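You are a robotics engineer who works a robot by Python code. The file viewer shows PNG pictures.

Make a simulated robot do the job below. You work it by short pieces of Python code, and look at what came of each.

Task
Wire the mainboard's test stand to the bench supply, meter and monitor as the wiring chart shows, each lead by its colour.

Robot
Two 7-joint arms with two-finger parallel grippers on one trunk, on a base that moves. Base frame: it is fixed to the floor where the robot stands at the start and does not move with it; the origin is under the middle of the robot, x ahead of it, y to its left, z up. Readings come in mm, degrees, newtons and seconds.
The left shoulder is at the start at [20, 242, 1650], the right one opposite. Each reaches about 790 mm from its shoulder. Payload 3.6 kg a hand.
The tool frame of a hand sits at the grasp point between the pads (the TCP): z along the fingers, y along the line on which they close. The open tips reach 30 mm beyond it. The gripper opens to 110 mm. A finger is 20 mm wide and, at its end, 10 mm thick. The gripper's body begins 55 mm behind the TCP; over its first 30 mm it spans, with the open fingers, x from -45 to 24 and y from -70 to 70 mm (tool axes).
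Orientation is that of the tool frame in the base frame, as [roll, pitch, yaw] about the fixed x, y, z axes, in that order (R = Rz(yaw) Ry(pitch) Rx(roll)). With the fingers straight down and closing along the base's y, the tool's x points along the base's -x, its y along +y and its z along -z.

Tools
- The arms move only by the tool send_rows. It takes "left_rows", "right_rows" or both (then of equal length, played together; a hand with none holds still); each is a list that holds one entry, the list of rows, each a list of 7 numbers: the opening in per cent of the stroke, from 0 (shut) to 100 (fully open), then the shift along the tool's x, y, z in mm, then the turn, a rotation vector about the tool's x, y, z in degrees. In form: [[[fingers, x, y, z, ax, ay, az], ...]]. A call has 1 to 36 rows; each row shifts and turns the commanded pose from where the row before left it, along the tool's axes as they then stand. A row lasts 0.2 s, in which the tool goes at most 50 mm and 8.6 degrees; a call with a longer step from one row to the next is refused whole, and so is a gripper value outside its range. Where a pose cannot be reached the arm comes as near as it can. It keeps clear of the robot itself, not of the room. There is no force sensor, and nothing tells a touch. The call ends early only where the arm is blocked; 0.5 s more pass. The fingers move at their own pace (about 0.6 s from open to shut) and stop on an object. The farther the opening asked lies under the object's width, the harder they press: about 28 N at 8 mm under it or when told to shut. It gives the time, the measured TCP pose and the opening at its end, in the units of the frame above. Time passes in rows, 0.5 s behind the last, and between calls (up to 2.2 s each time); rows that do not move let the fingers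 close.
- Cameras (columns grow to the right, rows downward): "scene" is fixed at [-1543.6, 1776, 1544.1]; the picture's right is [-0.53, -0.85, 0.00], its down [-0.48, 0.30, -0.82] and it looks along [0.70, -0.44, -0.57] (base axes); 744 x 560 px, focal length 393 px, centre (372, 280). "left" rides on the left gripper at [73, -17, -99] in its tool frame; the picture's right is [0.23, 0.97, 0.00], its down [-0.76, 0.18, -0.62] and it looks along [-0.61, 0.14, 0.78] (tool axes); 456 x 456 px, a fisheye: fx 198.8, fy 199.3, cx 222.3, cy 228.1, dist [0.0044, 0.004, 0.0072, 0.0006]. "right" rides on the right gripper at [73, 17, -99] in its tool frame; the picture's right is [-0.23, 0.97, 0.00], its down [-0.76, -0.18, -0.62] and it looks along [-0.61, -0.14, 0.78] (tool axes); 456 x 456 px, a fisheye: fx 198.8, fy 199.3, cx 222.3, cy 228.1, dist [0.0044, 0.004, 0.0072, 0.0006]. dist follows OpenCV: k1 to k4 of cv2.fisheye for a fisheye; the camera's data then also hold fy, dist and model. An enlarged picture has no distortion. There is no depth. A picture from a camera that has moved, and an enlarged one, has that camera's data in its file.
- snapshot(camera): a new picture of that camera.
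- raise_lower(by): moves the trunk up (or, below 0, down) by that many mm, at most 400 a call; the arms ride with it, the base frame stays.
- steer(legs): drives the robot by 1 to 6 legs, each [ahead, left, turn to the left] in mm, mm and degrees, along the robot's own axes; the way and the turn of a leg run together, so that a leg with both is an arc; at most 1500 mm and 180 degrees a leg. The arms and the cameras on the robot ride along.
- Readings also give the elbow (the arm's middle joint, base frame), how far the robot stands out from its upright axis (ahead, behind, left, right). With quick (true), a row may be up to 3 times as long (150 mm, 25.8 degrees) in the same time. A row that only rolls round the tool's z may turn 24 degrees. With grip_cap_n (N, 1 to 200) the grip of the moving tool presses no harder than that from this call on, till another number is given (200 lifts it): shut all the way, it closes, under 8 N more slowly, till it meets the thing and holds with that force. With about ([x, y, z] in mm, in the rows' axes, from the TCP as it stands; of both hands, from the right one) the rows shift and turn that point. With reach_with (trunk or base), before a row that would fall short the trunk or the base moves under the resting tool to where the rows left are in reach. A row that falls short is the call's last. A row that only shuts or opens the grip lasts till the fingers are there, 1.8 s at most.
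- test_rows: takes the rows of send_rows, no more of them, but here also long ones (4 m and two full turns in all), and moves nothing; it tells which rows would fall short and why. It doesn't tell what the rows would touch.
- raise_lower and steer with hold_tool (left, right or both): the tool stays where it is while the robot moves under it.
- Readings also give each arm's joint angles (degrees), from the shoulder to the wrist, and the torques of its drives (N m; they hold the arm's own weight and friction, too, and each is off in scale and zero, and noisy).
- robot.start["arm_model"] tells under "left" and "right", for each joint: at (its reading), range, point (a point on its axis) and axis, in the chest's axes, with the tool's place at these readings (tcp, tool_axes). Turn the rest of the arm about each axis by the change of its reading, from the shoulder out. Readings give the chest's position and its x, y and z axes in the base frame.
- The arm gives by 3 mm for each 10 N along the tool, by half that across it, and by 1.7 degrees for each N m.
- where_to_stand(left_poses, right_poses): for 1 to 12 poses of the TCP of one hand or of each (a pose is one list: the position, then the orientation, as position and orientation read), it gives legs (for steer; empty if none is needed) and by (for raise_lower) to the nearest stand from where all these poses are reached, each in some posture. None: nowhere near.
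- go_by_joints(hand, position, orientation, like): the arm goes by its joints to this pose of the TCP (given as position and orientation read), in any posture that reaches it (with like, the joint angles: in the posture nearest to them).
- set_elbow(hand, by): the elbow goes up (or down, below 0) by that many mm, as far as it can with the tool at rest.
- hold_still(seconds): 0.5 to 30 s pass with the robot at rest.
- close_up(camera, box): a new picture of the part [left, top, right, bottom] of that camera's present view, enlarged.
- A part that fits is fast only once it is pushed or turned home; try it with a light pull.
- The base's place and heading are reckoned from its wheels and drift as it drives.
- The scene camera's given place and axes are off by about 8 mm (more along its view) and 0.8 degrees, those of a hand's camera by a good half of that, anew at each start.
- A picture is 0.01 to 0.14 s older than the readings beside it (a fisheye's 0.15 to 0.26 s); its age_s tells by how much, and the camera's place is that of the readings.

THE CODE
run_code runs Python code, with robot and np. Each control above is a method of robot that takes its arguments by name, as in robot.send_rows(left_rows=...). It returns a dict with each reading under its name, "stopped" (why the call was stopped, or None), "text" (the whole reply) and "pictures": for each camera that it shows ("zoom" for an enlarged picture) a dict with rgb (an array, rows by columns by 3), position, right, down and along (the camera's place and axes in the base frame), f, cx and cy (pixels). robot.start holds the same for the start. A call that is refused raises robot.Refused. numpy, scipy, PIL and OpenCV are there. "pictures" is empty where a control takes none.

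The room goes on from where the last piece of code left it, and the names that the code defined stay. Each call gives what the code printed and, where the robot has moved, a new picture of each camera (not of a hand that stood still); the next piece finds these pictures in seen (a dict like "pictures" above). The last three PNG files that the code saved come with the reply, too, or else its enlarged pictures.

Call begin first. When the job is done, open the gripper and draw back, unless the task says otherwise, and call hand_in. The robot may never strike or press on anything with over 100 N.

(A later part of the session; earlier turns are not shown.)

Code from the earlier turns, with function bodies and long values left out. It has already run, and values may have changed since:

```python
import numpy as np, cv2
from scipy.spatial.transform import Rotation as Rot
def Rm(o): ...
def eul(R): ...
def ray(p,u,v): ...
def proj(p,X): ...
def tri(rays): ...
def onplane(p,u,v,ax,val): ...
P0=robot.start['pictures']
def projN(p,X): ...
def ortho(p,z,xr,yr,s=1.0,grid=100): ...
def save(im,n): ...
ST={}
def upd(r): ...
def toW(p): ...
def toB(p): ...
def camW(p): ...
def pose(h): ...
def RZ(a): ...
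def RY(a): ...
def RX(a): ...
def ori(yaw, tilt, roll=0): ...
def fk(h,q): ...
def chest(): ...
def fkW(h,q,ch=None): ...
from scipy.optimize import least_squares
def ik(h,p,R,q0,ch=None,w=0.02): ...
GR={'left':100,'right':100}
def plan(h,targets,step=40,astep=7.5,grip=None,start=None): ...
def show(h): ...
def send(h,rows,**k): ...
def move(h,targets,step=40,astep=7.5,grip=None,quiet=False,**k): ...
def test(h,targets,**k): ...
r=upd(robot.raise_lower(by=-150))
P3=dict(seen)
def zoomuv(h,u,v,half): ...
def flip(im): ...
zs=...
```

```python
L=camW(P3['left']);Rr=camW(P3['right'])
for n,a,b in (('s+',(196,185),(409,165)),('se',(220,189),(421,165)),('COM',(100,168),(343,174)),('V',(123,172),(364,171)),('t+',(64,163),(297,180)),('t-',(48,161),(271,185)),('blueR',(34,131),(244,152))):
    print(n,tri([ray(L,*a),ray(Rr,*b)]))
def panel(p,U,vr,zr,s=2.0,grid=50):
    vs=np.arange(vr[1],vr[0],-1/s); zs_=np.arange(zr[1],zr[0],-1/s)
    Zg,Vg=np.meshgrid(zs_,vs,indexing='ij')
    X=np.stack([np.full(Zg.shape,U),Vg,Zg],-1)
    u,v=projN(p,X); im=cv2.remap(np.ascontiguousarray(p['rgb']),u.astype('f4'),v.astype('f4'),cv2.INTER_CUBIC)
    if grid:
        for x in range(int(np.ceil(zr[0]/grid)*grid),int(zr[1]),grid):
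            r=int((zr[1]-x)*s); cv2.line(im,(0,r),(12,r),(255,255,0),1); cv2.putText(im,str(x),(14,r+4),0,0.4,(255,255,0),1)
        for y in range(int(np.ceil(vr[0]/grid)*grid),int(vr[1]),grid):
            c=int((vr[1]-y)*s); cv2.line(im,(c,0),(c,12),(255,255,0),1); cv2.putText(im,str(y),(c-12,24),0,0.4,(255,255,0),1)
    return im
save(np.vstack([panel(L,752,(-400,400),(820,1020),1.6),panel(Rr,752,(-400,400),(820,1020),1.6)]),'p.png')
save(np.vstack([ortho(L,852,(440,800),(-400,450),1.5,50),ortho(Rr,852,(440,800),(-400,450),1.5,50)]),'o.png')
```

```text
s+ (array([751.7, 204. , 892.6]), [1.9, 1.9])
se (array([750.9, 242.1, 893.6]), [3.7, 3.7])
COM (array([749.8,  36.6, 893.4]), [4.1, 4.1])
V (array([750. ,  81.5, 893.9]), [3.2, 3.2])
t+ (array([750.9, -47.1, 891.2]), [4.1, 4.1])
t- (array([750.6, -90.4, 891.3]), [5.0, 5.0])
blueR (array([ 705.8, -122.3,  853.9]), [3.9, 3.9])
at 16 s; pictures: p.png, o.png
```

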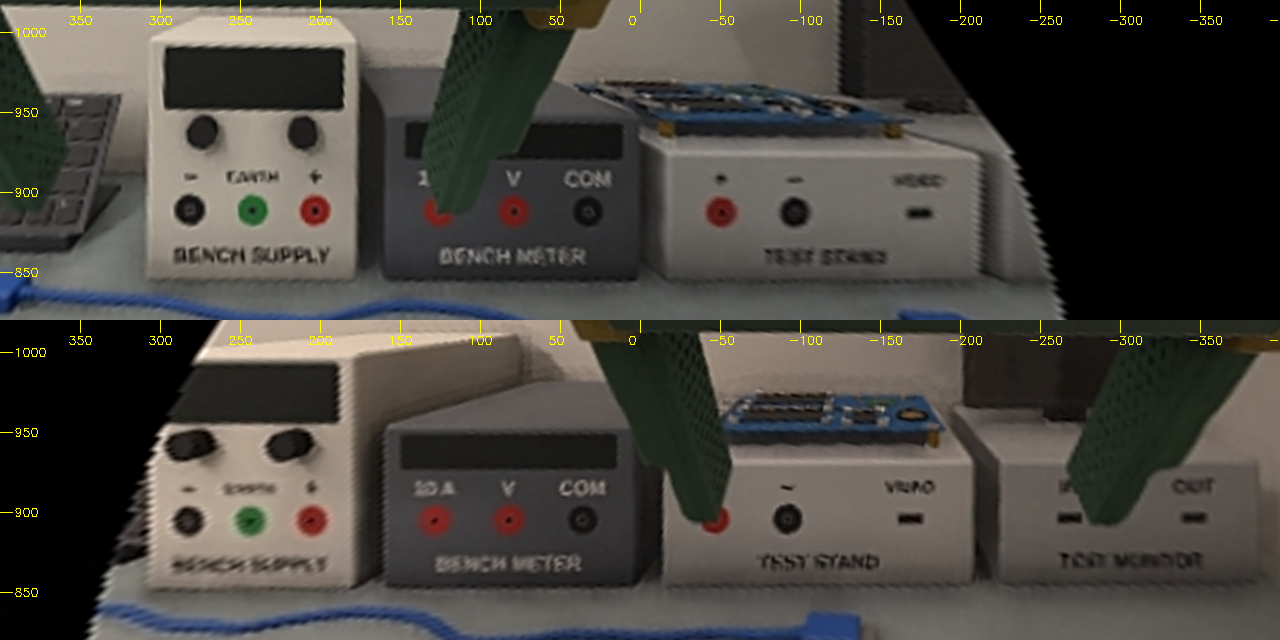

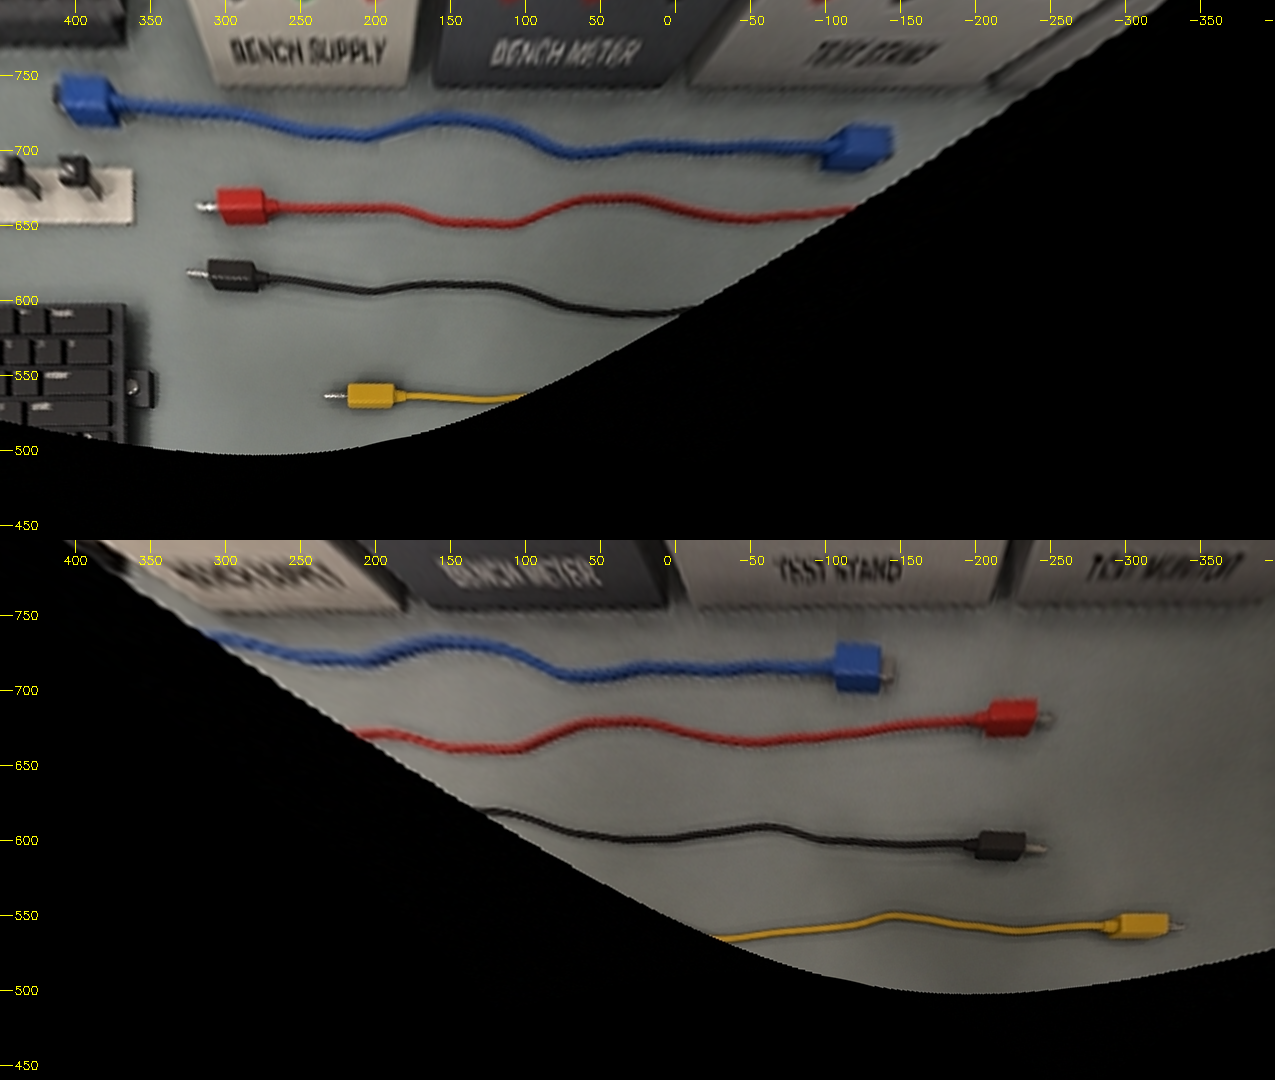

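```python
SOCK={'s-':[751,282,892],'se':[751,243,892],'s+':[751,204,892],'m10':[751,127,892],'mV':[751,81,892],'mC':[751,35,892],'t+':[751,-48,892],'t-':[751,-93,892]}
SOCK={k:np.array(v,float) for k,v in SOCK.items()}
CAL={'left':np.zeros(6),'right':np.zeros(6)}  # offset in tool axes (mm), rotvec in tool axes (deg)
def corr(z,cal=None):
    if 'hand' not in z: return z
    c=CAL[z['hand']] if cal is None else cal
    p,R=z['tool']; D=R@Rot.from_rotvec(np.radians(c[3:])).as_matrix()@R.T
    q=dict(z); q['position']=z['position']+R@c[:3]
    for k in('right','down','along'): q[k]=D@z[k]
    return q
def snap(h):
    z=camW(robot.snapshot(camera=h)['pictures'][h]); z['tool']=pose(h); z['hand']=h; return z
def camnow(h):
    p,R=pose(h); z0=P0[h]; p0=np.array(robot.start[h+'_position']); R0=Rm(robot.start[h+'_orientation'])
    q={k:v for k,v in z0.items() if k!='rgb'}
    q['position']=p+R@R0.T@(z0['position']-p0)
    for k in('right','down','along'): q[k]=R@R0.T@z0[k]
    q['tool']=(p,R);q['hand']=h
    return q
def zoomX(h,X,half=38):
    u,v=proj(corr(camnow(h)),X)
    if np.hypot(abs(u-222.3)+half,abs(v-228)+half)>275 or min(u,v)<half*0.6 or max(u,v)>456-half*0.6: return None
    return zoomuv(h,u,v,half)
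from scipy import ndimage as ndi
def ringfit(z,X,rad=9.7,search=10,s=6.):
    c=corr(z); H=search+rad+4
    im=panel(c,X[0],(X[1]-H,X[1]+H),(X[2]-H,X[2]+H),s,0).astype(float)
    im=ndi.gaussian_filter(im,(1.5,1.5,0))
    gy,gx=np.gradient(im,axis=(0,1)); G=np.sqrt((gx**2+gy**2).sum(-1)); G=np.minimum(G,np.percentile(G,93))
    best=None
    for r in (rad*0.95,rad,rad*1.05):
        n=int(r*s+4); yy,xx=np.mgrid[-n:n+1,-n:n+1]; K=np.exp(-(np.hypot(xx,yy)-r*s)**2/8);K/=K.sum()
        M=cv2.filter2D(G,-1,K); m=int((rad+4)*s); M[:m]=0;M[-m:]=0;M[:,:m]=0;M[:,-m:]=0
        j=np.unravel_index(M.argmax(),M.shape)
        if best is None or M.max()>best[0]: best=(M.max(),j[1],j[0],r*s)
    _,cx,cy,r=best
    th=np.linspace(0,2*np.pi,72,endpoint=False); rr=np.linspace(r-1.6*s,r+1.6*s,41)
    for it in range(2):
        xs=cx+np.outer(np.cos(th),rr); ys=cy+np.outer(np.sin(th),rr)
        pr=np.stack([ndi.map_coordinates(im[...,k],[ys,xs],order=1) for k in range(3)],-1)
        g=np.linalg.norm(np.gradient(pr,axis=1),axis=-1); w=np.maximum(g-0.6*g.max(1,keepdims=True),0)+1e-9
        re=(w*rr).sum(1)/w.sum(1)
        A=np.c_[np.ones(72),np.cos(th),np.sin(th),np.cos(2*th),np.sin(2*th)]; ok=np.ones(72,bool)
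        for k in range(4):
            co=np.linalg.lstsq(A[ok],re[ok],rcond=None)[0]; e=re-A@co; ok=abs(e)<max(2.5*np.median(abs(e))/0.67,0.5)
        cx+=co[1];cy+=co[2]
    Y=np.array([X[0],X[1]+H-cx/s,X[2]+H-cy/s])
    return dict(uv=proj(c,Y),Y=Y,r=co[0]/s,e=np.sqrt(np.mean(e**2))/s,ecc=np.hypot(co[3],co[4])/s)
OBS=[];VIEW=[0]
def observe(h,keys=None,verbose=True,search=10):
    VIEW[0]+=1; out=[]; zz=[]
    for k in keys or SOCK:
        X=SOCK[k]; c=corr(camnow(h)); d=X-c['position']
        if d[0]/np.linalg.norm(d)<0.55: continue
        z=None
        for z0 in zz:
            uv=proj(corr(z0),X); m=25*z0['f']/np.linalg.norm(d)
            if min(uv)>m and max(uv)<456-m: z=z0
        if z is None:
            z=zoomX(h,X)
            if z is None: continue
            zz.append(z)
        f=ringfit(z,X,search=search)
        good=f['e']<0.15 and f['ecc']<0.35 and 9<f['r']<10.8
        if good: OBS.append((VIEW[0],k,{a:b for a,b in z.items() if a!='rgb'},f['uv']))
        out.append('%s%s %s r%.1f e%.2f'%(k,'' if good else '(x)',f['Y'][1:]-X[1:],f['r'],f['e']))
    if verbose: print(h,' | '.join(out))
observe('left');observe('right')
```

```text
left s- [ 0.3 -1.7] r9.4 e0.02 | se [ 0.2 -1.9] r9.3 e0.02 | s+ [ 0.4 -2. ] r9.3 e0.02 | m10(x) [ 0.2 -2.4] r9.2 e0.49 | mV [-0.4 -2.6] r9.2 e0.02 | mC [-0.7 -2.8] r9.2 e0.03 | t+ [-0.6 -3.2] r9.1 e0.02 | t- [-1.8 -3.6] r9.2 e0.13
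right se [-0.6  3.7] r9.1 e0.07 | s+ [-0.1  3.9] r9.1 e0.06 | m10(x) [0.5 4.2] r9.0 e0.06 | mV(x) [0.5 4.4] r9.0 e0.06 | mC [0.6 4.6] r9.0 e0.09 | t+(x) [1.9 5.1] r9.2 e0.43 | t-(x) [1.4 5.4] r8.9 e0.02
at 16 s; pictures: 032_zoom.png, 033_zoom.png, 034_zoom.png
```

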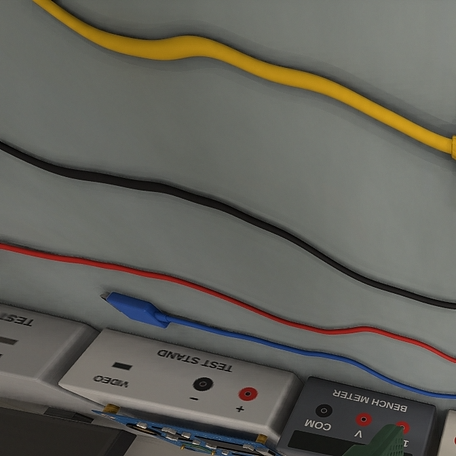

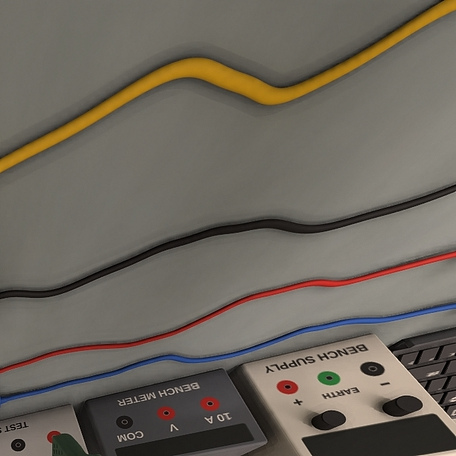

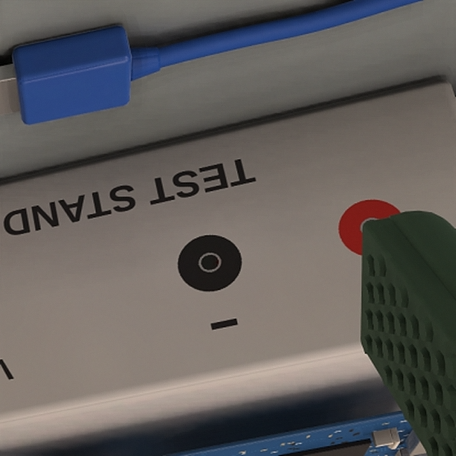

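```python
ringfit.__defaults__=(9.1,10,6.)
def observe(h,keys=None,verbose=True,search=10):
    VIEW[0]+=1; out=[]; zz=[]
    for k in keys or SOCK:
        X=SOCK[k]; c=corr(camnow(h)); d=X-c['position']
        if d[0]/np.linalg.norm(d)<0.6 or d@c['along']/np.linalg.norm(d)<0.62: continue
        z=None
        for z0 in zz:
            uv=proj(corr(z0),X); m=22*z0['f']/np.linalg.norm(d)
            if min(uv)>m and max(uv)<456-m: z=z0
        if z is None:
            z=zoomX(h,X)
            if z is None: continue
            zz.append(z)
        f=ringfit(z,X,search=search)
        good=f['e']<0.12 and f['ecc']<0.3 and 8.4<f['r']<9.9
        if good: OBS.append((VIEW[0],k,{a:b for a,b in z.items() if a!='rgb'},f['uv']))
        out.append('%s%s %s r%.1f'%(k,'' if good else '(x)',f['Y'][1:]-X[1:],f['r']))
    if verbose: print(h,' | '.join(out))
OBS.clear(); observe('left');observe('right')
for (u,v,zz,yw,t,ro) in [(660,240,940,0,35,0),(660,160,950,-25,30,0),(640,200,1000,25,20,0),(640,180,960,0,30,25),(640,200,960,0,30,-25),(660,200,1020,0,5,0),(640,110,950,0,45,0),(600,300,1000,0,30,0)]:
    r=move('left',([u,v,zz],ori(yw,t,ro)))
    if r['stopped']: break
    observe('left')
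```

```text
left s- [ 0.3 -1.7] r9.4 | se [ 0.2 -1.9] r9.3 | s+ [ 0.4 -2. ] r9.3 | m10(x) [ 0.3 -2.5] r9.1 | mV [-0.4 -2.6] r9.2 | mC [-0.7 -2.8] r9.2 | t+ [-0.6 -3.2] r9.1
right m10 [0.6 4.5] r9.1 | mV [0.6 4.7] r9.0 | mC [0.8 4.9] r9.0 | t+(x) [1.9 5.3] r9.0 | t- [1.4 5.4] r8.9
left p [661.7 239.6 940.2] yaw 0.3 tilt 34.7 roll 0.2 w 110.0 elb [ 290.   327.3 1014.1] q [ 13.9   0.8 -18.2 102.2  21.6 -94.8  46.8]
left s- [0.8 1.5] r9.4 | se [0.9 1.3] r9.3 | s+ [1.2 1.1] r9.3 | m10(x) [1.  0.4] r8.9 | mV [1.2 0.6] r9.1 | mC [1.3 0.4] r9.1
left p [659.8 158.9 949. ] yaw -25.5 tilt 30.2 roll 0.0 w 110.0 elb [ 321.5  321.2 1026.8] q [ 20.7  -0.1 -24.5  97.4  37.9 -99.9  31.8]
left s- [1.9 3. ] r9.4 | se [1.7 2.8] r9.3 | s+(x) [1.4 2.5] r9.1 | m10 [1.4 2.2] r9.2 | mV [1. 2.] r9.2 | mC [1.  1.9] r9.2 | t+(x) [9.2 9. ] r8.6
left p [ 639.2  199.3 1002.5] yaw 25.2 tilt 19.9 roll 0.1 w 110.0 elb [ 350.3  279.3 1044.1] q [  25.7   -8.1  -22.4  100.3   41.4 -142.5   98.2]
left s- [ 6.7 -4.3] r9.6 | se [ 5.6 -4. ] r9.5 | s+ [ 5.  -3.8] r9.5 | m10 [ 3.7 -3.3] r9.3 | mV [ 3.  -3.1] r9.3 | mC [ 2.7 -2.8] r9.2
left p [639.7 179.4 958.9] yaw -0.2 tilt 29.9 roll 25.2 w 110.0 elb [ 369.7  331.3 1049.7] q [  31.3    4.1  -50.7   92.8   32.4 -129.9   83.1]
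left s- [0.7 2.8] r9.4 | se [0.5 2.4] r9.3 | s+ [0.6 2.2] r9.3 | m10 [0.2 1.7] r9.2 | mV(x) [10.2  5.7] r8.9 | mC(x) [-10.5  10.3] r10.1
left p [640.9 200.6 960.4] yaw 0.1 tilt 30.1 roll -25.2 w 110.0 elb [ 319.5  442.4 1045.4] q [ 21.7  23.6 -34.8 107.2  51.7 -81.7  70.8]
left s- [-0.7 -1.2] r9.4 | se [-0.7 -0.3] r9.3 | s+ [-0.4  0.7] r9.3 | m10 [-0.7  2.5] r9.2 | mV [-1.1  3.7] r9.2 | mC [-1.5  4.9] r9.2 | t+ [-1.5  6.9] r9.1
left p [ 660.7  200.9 1020.8] yaw -0.1 tilt 4.9 roll -0.3 w 110.0 elb [ 441.2  390.9 1120.4] q [  49.7   14.2  -44.9   88.5   92.8 -139.3   99.2]
left se [ 1.8 -4.1] r9.6 | s+ [ 1.3 -4.7] r9.6 | m10 [-0.3 -5.7] r9.6
left p [638.8 110.5 949.2] yaw 0.1 tilt 45.0 roll 0.1 w 110.0 elb [ 379.   371.9 1063.4] q [ 35.9  12.  -66.6  97.5  23.3 -98.1  97.9]
left s- [2.7 2.6] r9.4 | se(x) [2.8 2. ] r9.0 | s+(x) [2.2 2.2] r9.3 | m10 [1.7 1.9] r9.3 | mV [1.  1.6] r9.2 | mC(x) [0.7 1.4] r9.2 | t+ [0.8 0.9] r9.1 | t- [0.1 0.7] r9.1
left p [ 600.3  302.2 1000.1] yaw -0.3 tilt 30.3 roll -0.2 w 110.0 elb [ 335.   530.4 1113.8] q [  31.8   43.9  -48.6  123.    58.9 -104.5   89.1]
left s- [-0.1 -2.8] r9.4 | se [-0.1 -2.9] r9.4 | s+(x) [ 0.2 -2.9] r9.3 | m10 [-0.  -3.1] r9.3 | mV [-0.5 -3.2] r9.3 | mC [-0.8 -3.4] r9.2
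at 29 s; pictures: scene, left, 089_zoom.png, 090_zoom.png, 091_zoom.png
```

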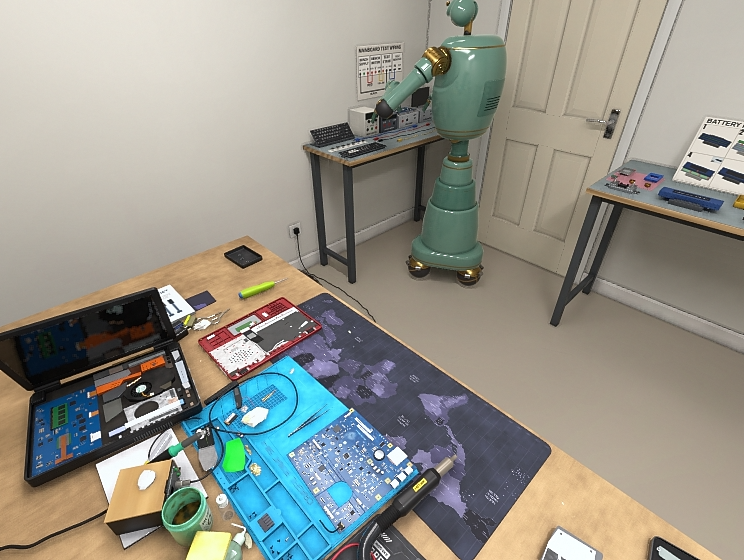

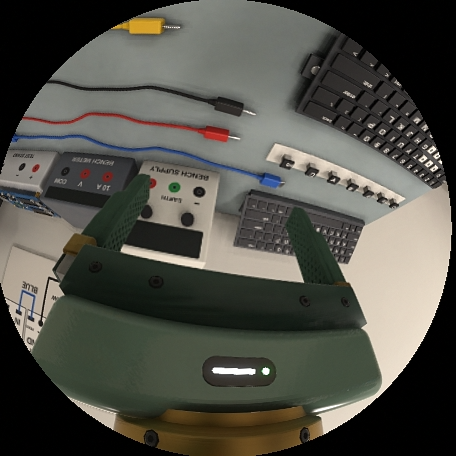

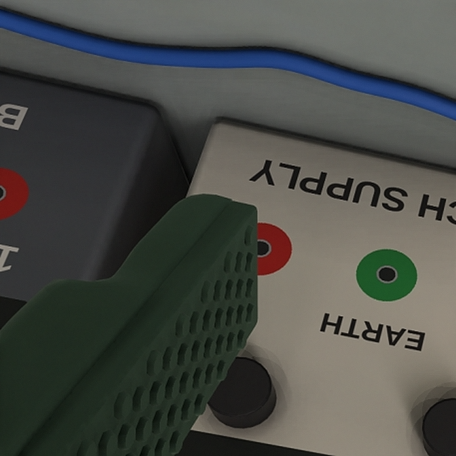

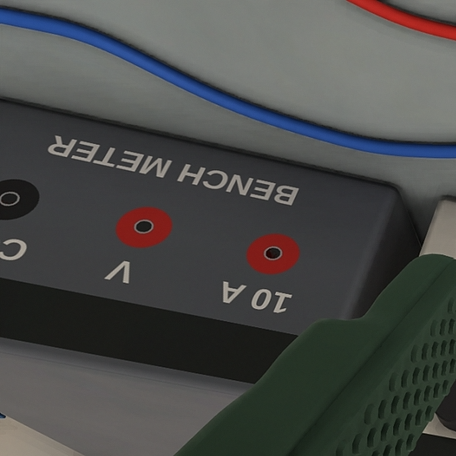

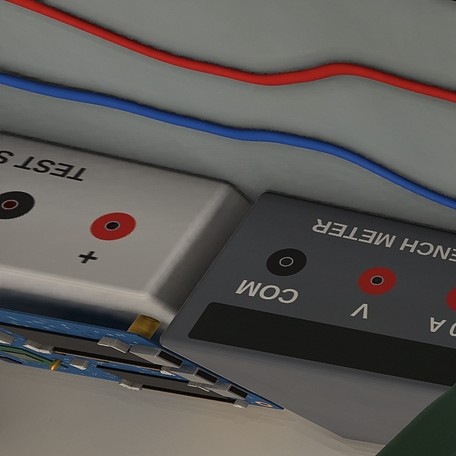

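```python
for (u,v,zz,yw,t,ro) in [(660,-80,940,0,35,0),(660,-20,950,25,30,0),(640,-60,1000,-25,20,0),(640,-40,960,0,30,25),(640,-40,960,0,30,-25),(660,-40,1020,0,5,0),(640,60,950,0,42,0),(640,-170,950,0,35,0)]:
    r=move('right',([u,v,zz],ori(yw,t,ro)))
    if r['stopped']: break
    observe('right')
def BA(pri=True):
    ks=list(SOCK); vs=sorted({o[0] for o in OBS})
    def f(x):
        cal={'left':x[:6],'right':x[6:12]}; S=x[12:12+3*len(ks)].reshape(-1,3); V=x[12+3*len(ks):].reshape(-1,6); res=[]
        for vi,k,z,uv in OBS:
            c=corr(z,cal[z['hand']]+V[vs.index(vi)]); X=S[ks.index(k)]
            o,d=ray(c,*uv); e=(X-o)-d*((X-o)@d); res+=list(e/0.1)
        res+=list(x[:12]/np.array([5,5,5,.6,.6,.6]*2)); res+=list((V/np.array([.3,.3,.3,.07,.07,.07])).ravel())
        return np.array(res)
    x0=np.r_[CAL['left'],CAL['right'],np.array([SOCK[k] for k in ks]).ravel(),np.zeros(6*len(vs))]
    s=least_squares(f,x0,max_nfev=8); x=s.x
    CAL['left'],CAL['right']=x[:6],x[6:12]
    for i,k in enumerate(ks): SOCK[k]=x[12+3*i:15+3*i]
    sd=np.sqrt(np.diag(np.linalg.inv(s.jac.T@s.jac)))
    with np.printoptions(precision=2):
        print(CAL,sd[:15]); print(SOCK); print('rms',np.sqrt(np.mean(s.fun[:3*len(OBS)]**2))*0.1,len(OBS)); print(x[12+3*len(ks):].reshape(-1,6))
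BA()
```

```text
right p [659.5 -80.6 943.2] yaw -0.2 tilt 34.7 roll 0.1 w 109.8 elb [ 289.5 -176.2 1018.5] q [ 14.1   6.3 -18.4 103.9  26.7 -95.1  48.6]
right m10 [-0.4  6.3] r8.9 | mV [0.5 6.3] r8.9 | mC(x) [2.2 5.6] r8.4 | t+ [4.4 6.3] r8.8 | t- [5.1 6.4] r8.7
right p [660.  -19.8 948.5] yaw 25.4 tilt 30.2 roll -0.3 w 109.8 elb [ 320.9 -178.2 1028.3] q [ 20.5   7.2 -23.8  99.8  43.8 -98.9  31.4]
right m10(x) [5.6 3. ] r8.7 | mV [6.  3.1] r9.0 | mC [6.3 3.4] r9.0 | t+ [8. 4.] r8.8 | t-(x) [8.4 4.3] r8.8
right p [639.4 -58.4 997.1] yaw -25.2 tilt 19.5 roll -0.0 w 109.8 elb [ 336.6  -90.6 1037.9] q [  23.    -9.5  -13.6  103.1   35.9 -139.3   86.2]
right mV [-5.9  5.9] r8.8 | mC [-4.3  5.6] r8.8 | t+ [-1.5  5.3] r8.9 | t- [-1.3  5.3] r8.9
right p [641.4 -39.8 960.8] yaw 0.3 tilt 30.1 roll 24.8 w 109.8 elb [ 287.6 -195.1 1019.1] q [ 13.3  10.1 -16.1 107.8  51.2 -92.3  55.2]
right s+ [-2.2  7.6] r9.0 | m10 [-0.9  7.7] r8.9 | mV [-0.3  7.7] r8.9 | mC [0.7 7.6] r8.9 | t+ [3.3 7.8] r8.8 | t- [3.9 7.8] r8.8
right p [640.7 -40.6 962.2] yaw 0.0 tilt 30.3 roll -25.0 w 109.8 elb [ 328.7 -145.2 1029.1] q [  21.9    2.2  -37.    98.6   18.4 -122.7   65.6]
right m10 [-1.9  2.8] r9.0 | mV(x) [3.8 8.3] r8.8 | mC(x) [-0.7  4.4] r8.5 | t+ [1.8 5. ] r8.8 | t- [2.2 5.6] r8.8
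right p [ 659.1  -41.  1018.3] yaw -0.3 tilt 4.5 roll 0.1 w 109.8 elb [ 444.5 -244.1 1137.7] q [  53.4   21.   -51.5   90.2   95.8 -131.9   97.7]
right mC [1.7 2.5] r9.1 | t+ [3.2 1.9] r9.0 | t- [3.  1.7] r9.0
right p [642.3  61.  950.5] yaw -0.1 tilt 42.2 roll 0.1 w 109.8 elb [ 395.9 -201.3 1072.8] q [ 39.2  14.6 -68.5  98.1  29.7 -98.8  99.7]
right s- [-4.1  6.5] r9.1 | se [-3.   6.3] r9.0 | s+ [-1.6  6.2] r9.0 | m10 [0.7 5.8] r8.9 | mV [1.8 5.7] r8.9 | mC [3.  5.5] r8.9 | t+(x) [6.5 5.1] r8.6 | t- [6.5 4.8] r8.8
STOPPED stopped in row 6 (right hand): the arm was blocked; the commanded pose is now the measured one
right p [ 638.4 -152.8  950.1] yaw 0.6 tilt 35.8 roll 0.1 w 109.8 elb [ 340.8 -374.4 1141.8] q [ 38.3  50.  -62.4 111.5  44.3 -78.   84. ]
{'left': array([ 2.04,  0.17, -1.77,  0.65, -0.26, -0.23]), 'right': array([ 8.62, -1.29, -6.96,  0.56, -0.26, -0.15])} [0.54 0.43 0.51 0.08 0.1  0.09 0.58 0.45 0.54 0.08 0.12 0.09 0.54 0.44
 0.48]
{'s-': array([744.86, 279.81, 894.84]), 'se': array([745.44, 241.53, 894.92]), 's+': array([745.58, 203.22, 895.22]), 'm10': array([746.13, 126.8 , 895.64]), 'mV': array([746.5 ,  80.65, 896.  ]), 'mC': array([746.73,  34.65, 896.33]), 't+': array([746.74, -48.1 , 897.16]), 't-': array([747.31, -94.19, 897.26])}
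rms 0.08531791492587297 80
[[-0.35  0.87 -0.71  0.08 -0.19 -0.22]
 [-0.75  0.36  0.35  0.   -0.15  0.12]
 [ 0.61 -0.22 -0.34  0.18  0.07 -0.08]
 [-0.17 -0.84  0.83  0.27  0.   -0.02]
 [ 0.28 -0.38 -0.58  0.22  0.02  0.21]
 [ 0.41  0.52  0.53  0.02  0.17 -0.2 ]
 [ 0.02 -0.34  0.93 -0.98  0.19  0.81]
 [-0.35  0.14  0.26  0.09 -0.04 -0.19]
 [-0.03  0.19 -0.69  0.09 -0.08 -0.22]
 [-0.41  0.06 -0.23  0.04 -0.14 -0.1 ]
 [ 0.59 -1.54 -0.72  0.19  0.02  0.06]
 [ 0.05 -0.63  0.05  0.11 -0.    0.14]
 [ 0.42  0.54 -0.61 -0.14 -0.01 -0.23]
 [ 0.43  0.31  0.53  0.09  0.12 -0.03]
 [-0.33  0.52  0.32 -0.38  0.09  0.37]
 [-0.54  0.05  0.38  0.07 -0.06 -0.12]
 [ 0.17  0.37 -0.32  0.07 -0.01 -0.32]]
at 43 s; pictures: scene, right, 129_zoom.png, 130_zoom.png, 131_zoom.png
```

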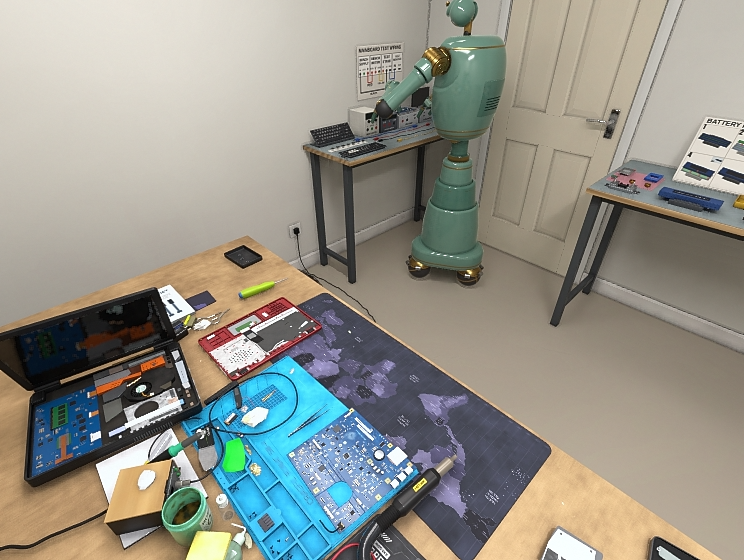

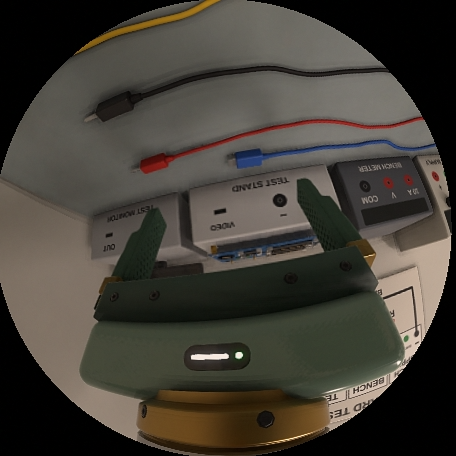

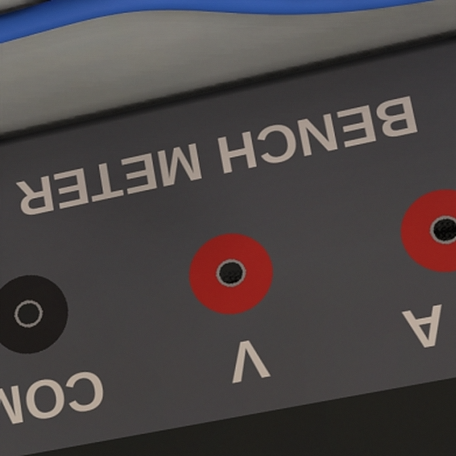

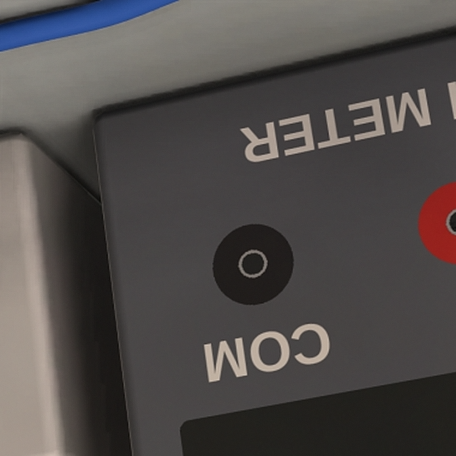

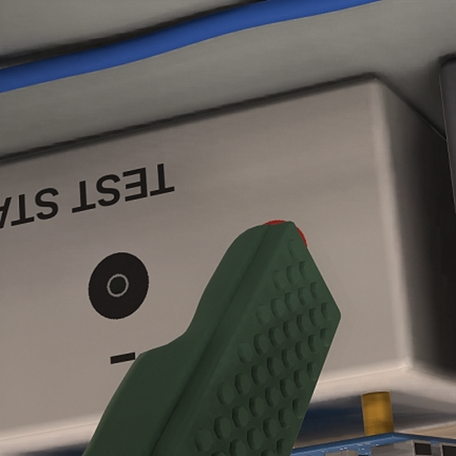

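```python
print(ST['robot x, y, heading'],ST['stands out'],ST['right_joint torques'])
r=upd(robot.set_elbow(hand='right',by=-130)); print(r['text']); show('right')
r=upd(robot.set_elbow(hand='left',by=-100)); print(r['stopped']); show('left')
print(robot.test_rows(right_rows=[plan('right',[([640,-260,950],ori(0,35))])])['text'])
```

```text
[148.2, 119.8, 11.1] [501.0, 311.0, 518.0, 538.0] [11.89, 5.25, 5.92, 2.91, -0.48, -0.1, -0.18]
time: 44.3
left_position: [533.6, 410.1, 999.3]
left_orientation: [-179.9, 30.3, -169.3]
left_grip_width: 110.0
left_joint angles: [32.0, 43.8, -48.5, 123.1, 59.3, -104.9, 89.3]
left_joint torques: [8.76, 1.96, 3.89, 3.22, -0.39, -0.16, -0.21]
left_elbow: [231.2, 585.7, 1116.1]
right_position: [657.0, -30.4, 950.0]
right_orientation: [179.8, 35.9, -168.7]
right_grip_width: 109.8
right_joint angles: [8.1, 13.0, -9.3, 111.5, 34.9, -94.2, 41.5]
right_joint torques: [8.59, 2.28, 1.29, 5.5, -0.14, 0.15, -0.13]
right_elbow: [295.6, -165.8, 1016.6]
trunk travel left (down, up): [-431.0, 332.0]
robot x, y, heading: [148.3, 119.7, 11.1]
stands out: [501.0, 311.0, 517.0, 367.0]
chest position: [166.2, 123.0, 1316.6]
chest axes: [[0.9803, 0.1895, -0.0564], [-0.1898, 0.9818, 0.0004], [0.0554, 0.0103, 0.9984]]
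right p [ 639.4 -154.1  950. ] yaw 0.5 tilt 35.9 roll 0.2 w 109.8 elb [ 258.9 -218.7 1016.6] q [  8.1  13.   -9.3 111.5  34.9 -94.2  41.5]
None
left p [ 599.2  301.8 1000. ] yaw -0.3 tilt 30.2 roll -0.2 w 110.0 elb [ 272.9  398.8 1018.6] q [  11.    13.6  -15.1  123.1   48.2 -121.    61.4]
every row is in reach
at 46 s; pictures: scene
```

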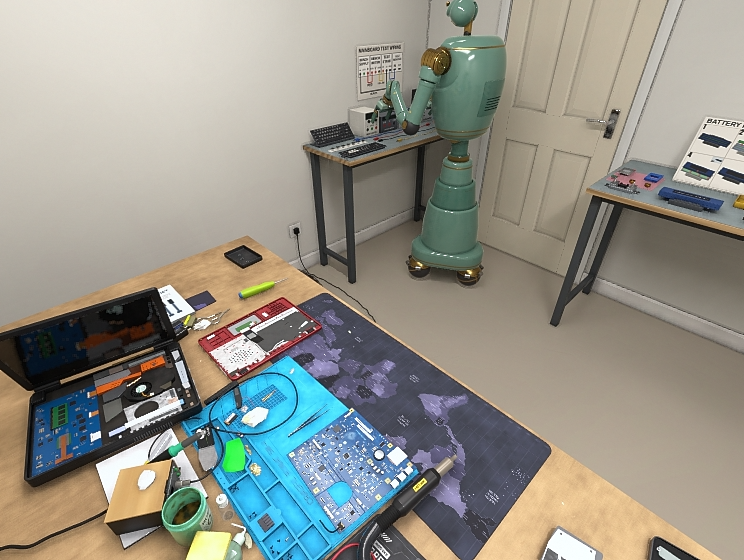

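```python
CMD={h:pose(h) for h in('left','right')}
def elb(h): return toW(ST[h+'_elbow'])
def guard(h):
    if h=='right' and (elb(h)[1]<-275 or ST['stands out'][3]>450) and elb(h)[2]>1030:
        r=upd(robot.set_elbow(hand=h,by=-min(100,elb(h)[2]-1005))); print('elbow lowered',elb(h),ST['stands out'],r['stopped'])
def send(h,rows,chunk=None,**k):
    n=chunk or (36 if h=='left' else 4)
    i=0
    while i<len(rows):
        m=n
        if h=='right' and chunk is None:
            m=1;d=0;a=0
            for j in range(i,min(len(rows),i+36)):
                d+=np.linalg.norm(rows[j][1:4]);a+=np.linalg.norm(rows[j][4:7])
                if (d>110 or a>32) and j>i: break
                m=j-i+1
        guard(h)
        if h=='right' and ST['stands out'][3]>500: print('too near the wall',ST['stands out']); return {'stopped':'guard'}
        r=upd(robot.send_rows(**{h+'_rows':[rows[i:i+m]]},**k))
        p,R=CMD[h]
        for w in rows[i:i+m]:
            p=p+R@np.array(w[1:4]); R=R@Rot.from_rotvec(np.radians(w[4:7])).as_matrix()
        CMD[h]=(p,R); GR[h]=rows[i+m-1][0]
        short='out of reach' in r['text'] or 'fell short' in r['text']
        if r['stopped'] or short:
            print('STOPPED',r['stopped'],[l for l in r['text'].split('\n') if 'reach' in l or 'short' in l]); CMD[h]=pose(h); r['stopped']=r['stopped'] or 'short'; break
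        i+=m
    return r
def move(h,targets,step=40,astep=7.5,grip=None,quiet=False,**k):
    if isinstance(targets,tuple): targets=[targets]
    r=send(h,plan(h,targets,step,astep,grip,start=CMD[h]),**k)
    if not quiet: show(h)
    return r
def rel(h,d,step=10,**k): return move(h,(CMD[h][0]+np.array(d,float),None),step=step,**k)
def wait(t=0.5): return upd(robot.hold_still(seconds=t))
def toolcam(z):
    c=corr(z); p,R=z['tool']; q=dict(c); q['position']=R.T@(c['position']-p)
    for k in('right','down','along'): q[k]=R.T@c[k]
    return q
z=snap('right'); t=toolcam(z); print(t['position'])
for uv in [(98,321),(377,293),(80,375),(405,355),(357,248),(113,286)]: print(uv,onplane(t,*uv,0,24))
for uv in [(158,208),(299,179)]: print(uv,onplane(t,*uv,0,10),onplane(t,*uv,2,30))
r=move('right',([620,-60,1000],ori(0,30)))
r=move('left',([600,180,1020],ori(-60,45)))
wait(); zl=snap('left'); z=zoomX('left',pose('right')[0]+np.array([-30,0,50]),90)
save(flip(z['rgb']),'o.png')
```

```text
[  83.    15.3 -105.4]
(98, 321) [ 24.  -52.7 -78.2]
(377, 293) [ 24.   54.6 -79.1]
(80, 375) [  24.   -53.  -102.9]
(405, 355) [  24.    54.9 -101.9]
(357, 248) [ 24.   56.5 -57.7]
(113, 286) [ 24.  -51.7 -59.2]
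(158, 208) [ 10.  -58.3  30. ] [ 10.  -58.3  30. ]
(299, 179) [10.  59.2 32.9] [11.5 58.3 30. ]
right p [618.2 -60.6 999.8] yaw 0.0 tilt 30.0 roll -0.3 w 109.8 elb [ 282.5 -119.6 1013.8] q [  12.7   -4.2  -14.7  116.9   32.2 -120.9   52.5]
Traceback (most recent call last):
  File "code17", line 45, in <module>
    r=move('left',([600,180,1020],ori(-60,45)))
  File "code17", line 32, in move
    r=send(h,plan(h,targets,step,astep,grip,start=CMD[h]),**k)
  File "code17", line 24, in send
    CMD[h]=(p,R); GR[h]=rows[i+m-1][0]
                        ~~~~^^^^^^^
IndexError: list index out of range
at 49 s; pictures: scene, right, left
```

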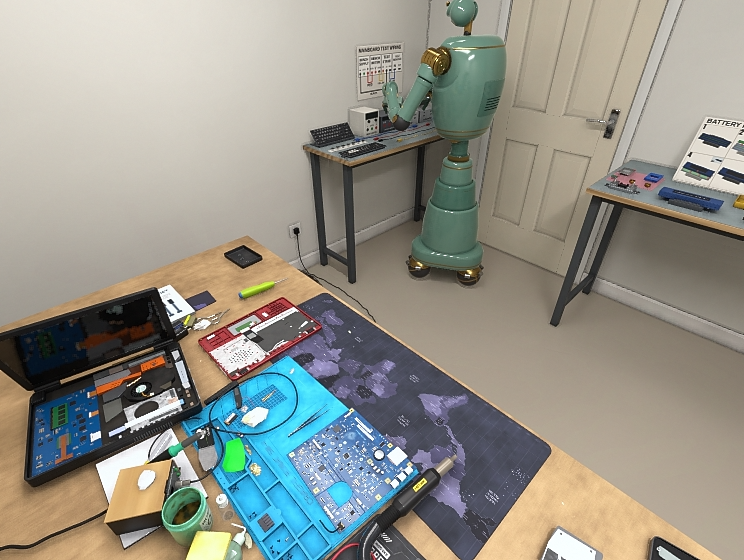

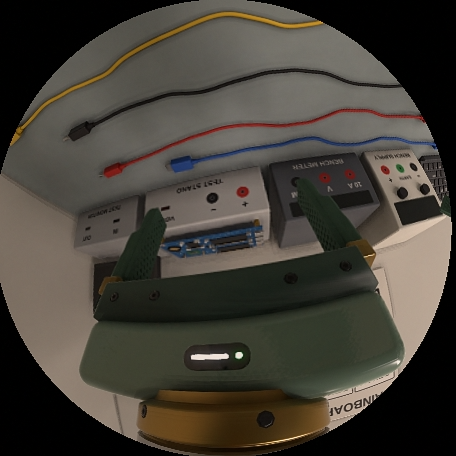

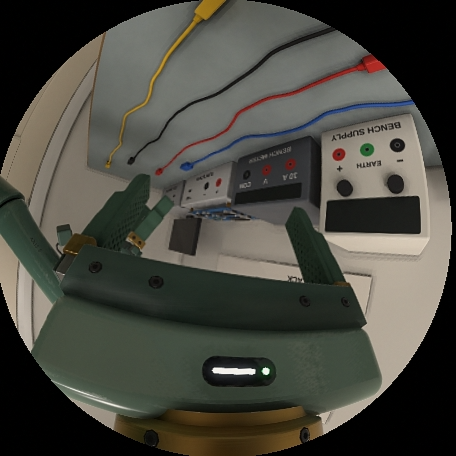

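```python
def send(h,rows,chunk=None,**k):
    i=0
    while i<len(rows):
        m=min(chunk or 36,len(rows)-i)
        if h=='right' and chunk is None:
            m=1;d=0;a=0
            for j in range(i,min(len(rows),i+36)):
                d+=np.linalg.norm(rows[j][1:4]);a+=np.linalg.norm(rows[j][4:7])
                if (d>110 or a>32) and j>i: break
                m=j-i+1
        guard(h)
        if h=='right' and ST['stands out'][3]>500: print('too near the wall',ST['stands out']); return {'stopped':'guard'}
        r=upd(robot.send_rows(**{h+'_rows':[rows[i:i+m]]},**k))
        p,R=CMD[h]
        for w in rows[i:i+m]:
            p=p+R@np.array(w[1:4]); R=R@Rot.from_rotvec(np.radians(w[4:7])).as_matrix()
        CMD[h]=(p,R); GR[h]=rows[i+m-1][0]
        short='out of reach' in r['text'] or 'fell short' in r['text']
        if r['stopped'] or short:
            print('STOPPED',r['stopped'],[l for l in r['text'].split('\n') if 'reach' in l or 'short' in l]); CMD[h]=pose(h); r['stopped']=r['stopped'] or 'short'; break
        i+=m
    return r
r=move('right',([640,-60,930],ori(0,30)),grip=30)
r=move('left',([590,170,1000],ori(-90,50)))
wait(); z=zoomX('left',pose('right')[0]+np.array([-45,0,35]),75)
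im=z['rgb'].copy(); c=corr(z); p,R=pose('right')
for q in [(0,0,0),(10,25,30),(-10,25,30),(83,15,-105),(24,55,-55),(-45,55,-55)]:
    uv=proj(c,p+R@np.array(q,float)); cv2.circle(im,(int(uv[0]),int(uv[1])),2,(255,0,255),-1)
save(cv2.resize(flip(im),None,fx=2,fy=2,interpolation=cv2.INTER_CUBIC),'o.png')
```

```text
right p [638.1 -61.4 928.7] yaw 0.1 tilt 30.0 roll 0.2 w 33.5 elb [ 282.4 -157.4 1014.9] q [  12.5    3.2  -19.3  104.    27.2 -100.4   50.6]
left p [592.  169.5 998.8] yaw -90.1 tilt 50.0 roll 0.0 w 110.0 elb [ 339.5  444.5 1059.5] q [ 25.7  23.3 -27.3  99.3 103.1 -96.2 -27.4]
at 52 s; pictures: scene, right, left, o.png
```

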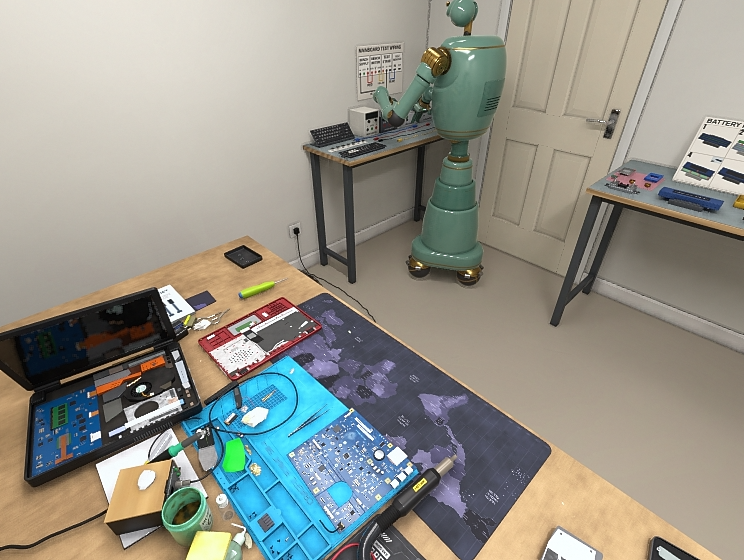

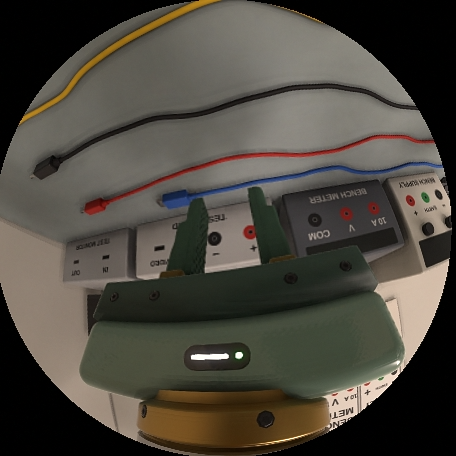

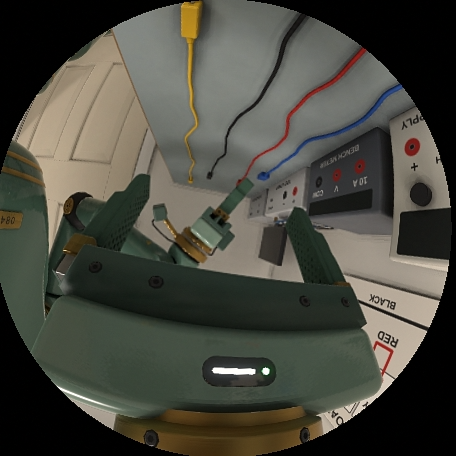

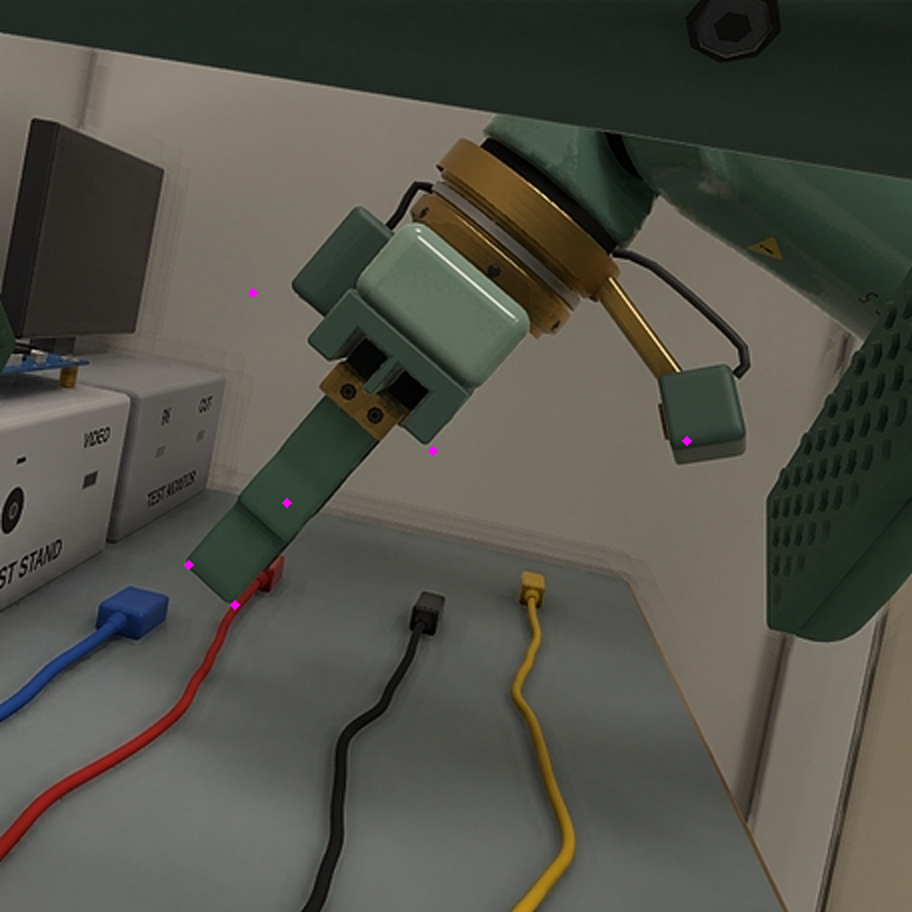

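```python
VW={}
VW['r0']=zoomX('right',[675,-225,858],38)
VW['l0']=zoomX('left',[675,-225,858],38)
r=move('left',([570,270,1030],ori(-60,35)))
r=move('right',[([620,-100,980],ori(-30,25)),([650,-190,950],ori(-90,25))])
wait(); VW['r1']=zoomX('right',[675,-225,858],38); VW['r1b']=zoomX('right',[595,-215,858],38)
def grid(im,step=50):
    im=im.copy()
    for x in range(0,im.shape[1],step): cv2.line(im,(x,0),(x,6),(255,255,0),1); cv2.putText(im,str(x),(x-10,16),0,0.33,(255,255,0),1)
    for y in range(step,im.shape[0],step): cv2.line(im,(0,y),(6,y),(255,255,0),1); cv2.putText(im,str(y),(8,y+3),0,0.33,(255,255,0),1)
    return im
save(np.hstack([VW[k]['rgb'] for k in('r0','r1','r1b')]),'o.png')
```

```text
left p [ 569.7  272.  1029.2] yaw -59.8 tilt 35.1 roll -0.1 w 110.0 elb [ 294.4  524.4 1081.3] q [ 18.2  39.7 -22.  123.   88.  -97.1  11.6]
right p [ 649.  -191.3  950.7] yaw -90.0 tilt 25.0 roll -0.2 w 33.5 elb [ 367.1  -87.9 1056.4] q [  29.8  -11.8    6.9   83.9    8.8 -132.9  125.5]
at 59 s; pictures: scene, right, left, o.png
```

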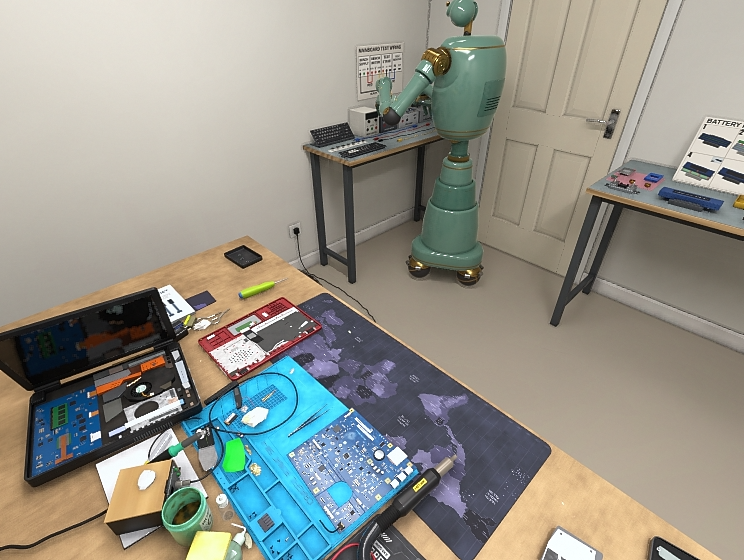

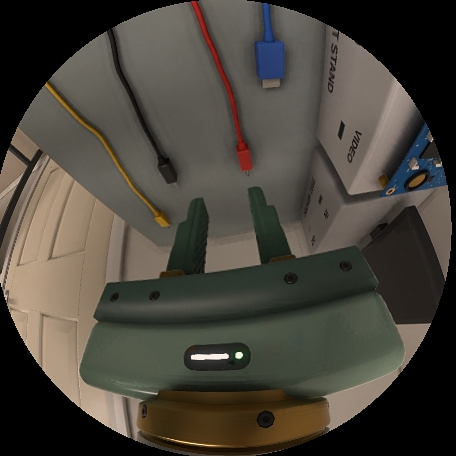

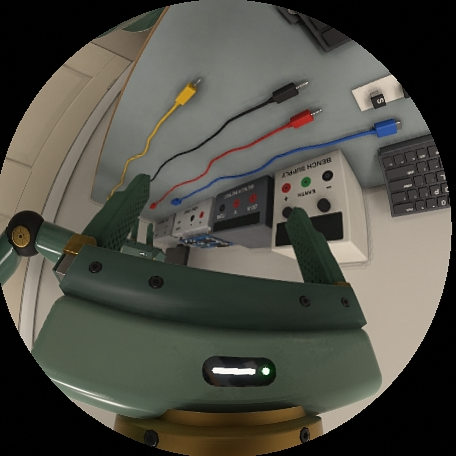

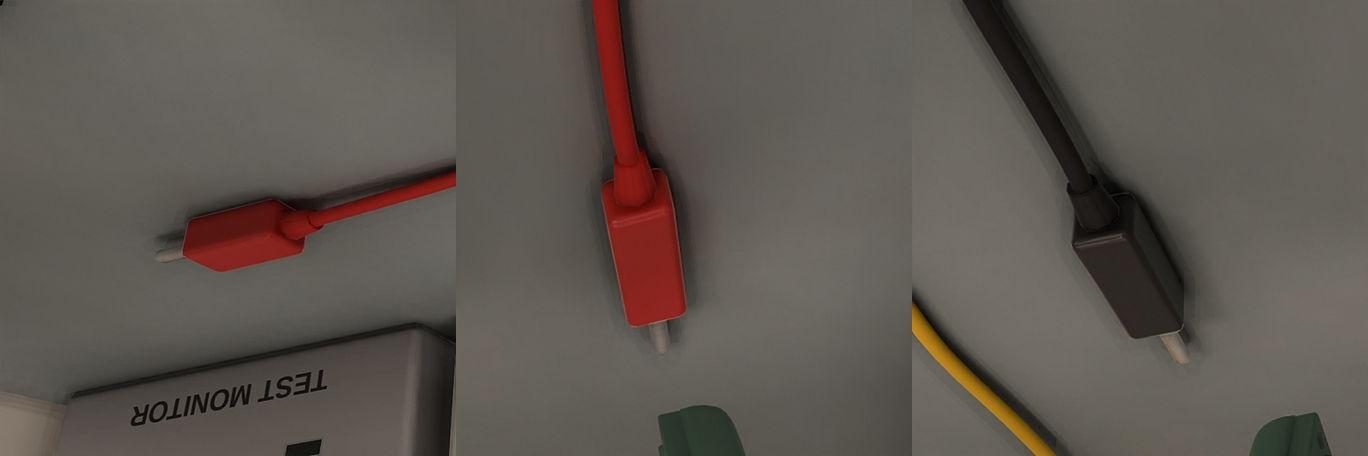

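```python
from skimage import measure
```

```text
Traceback (most recent call last):
  File "code20", line 2, in <module>
    from skimage import measure
ModuleNotFoundError: No module named 'skimage'
at 59 s; pictures: none, as the robot has not moved
```

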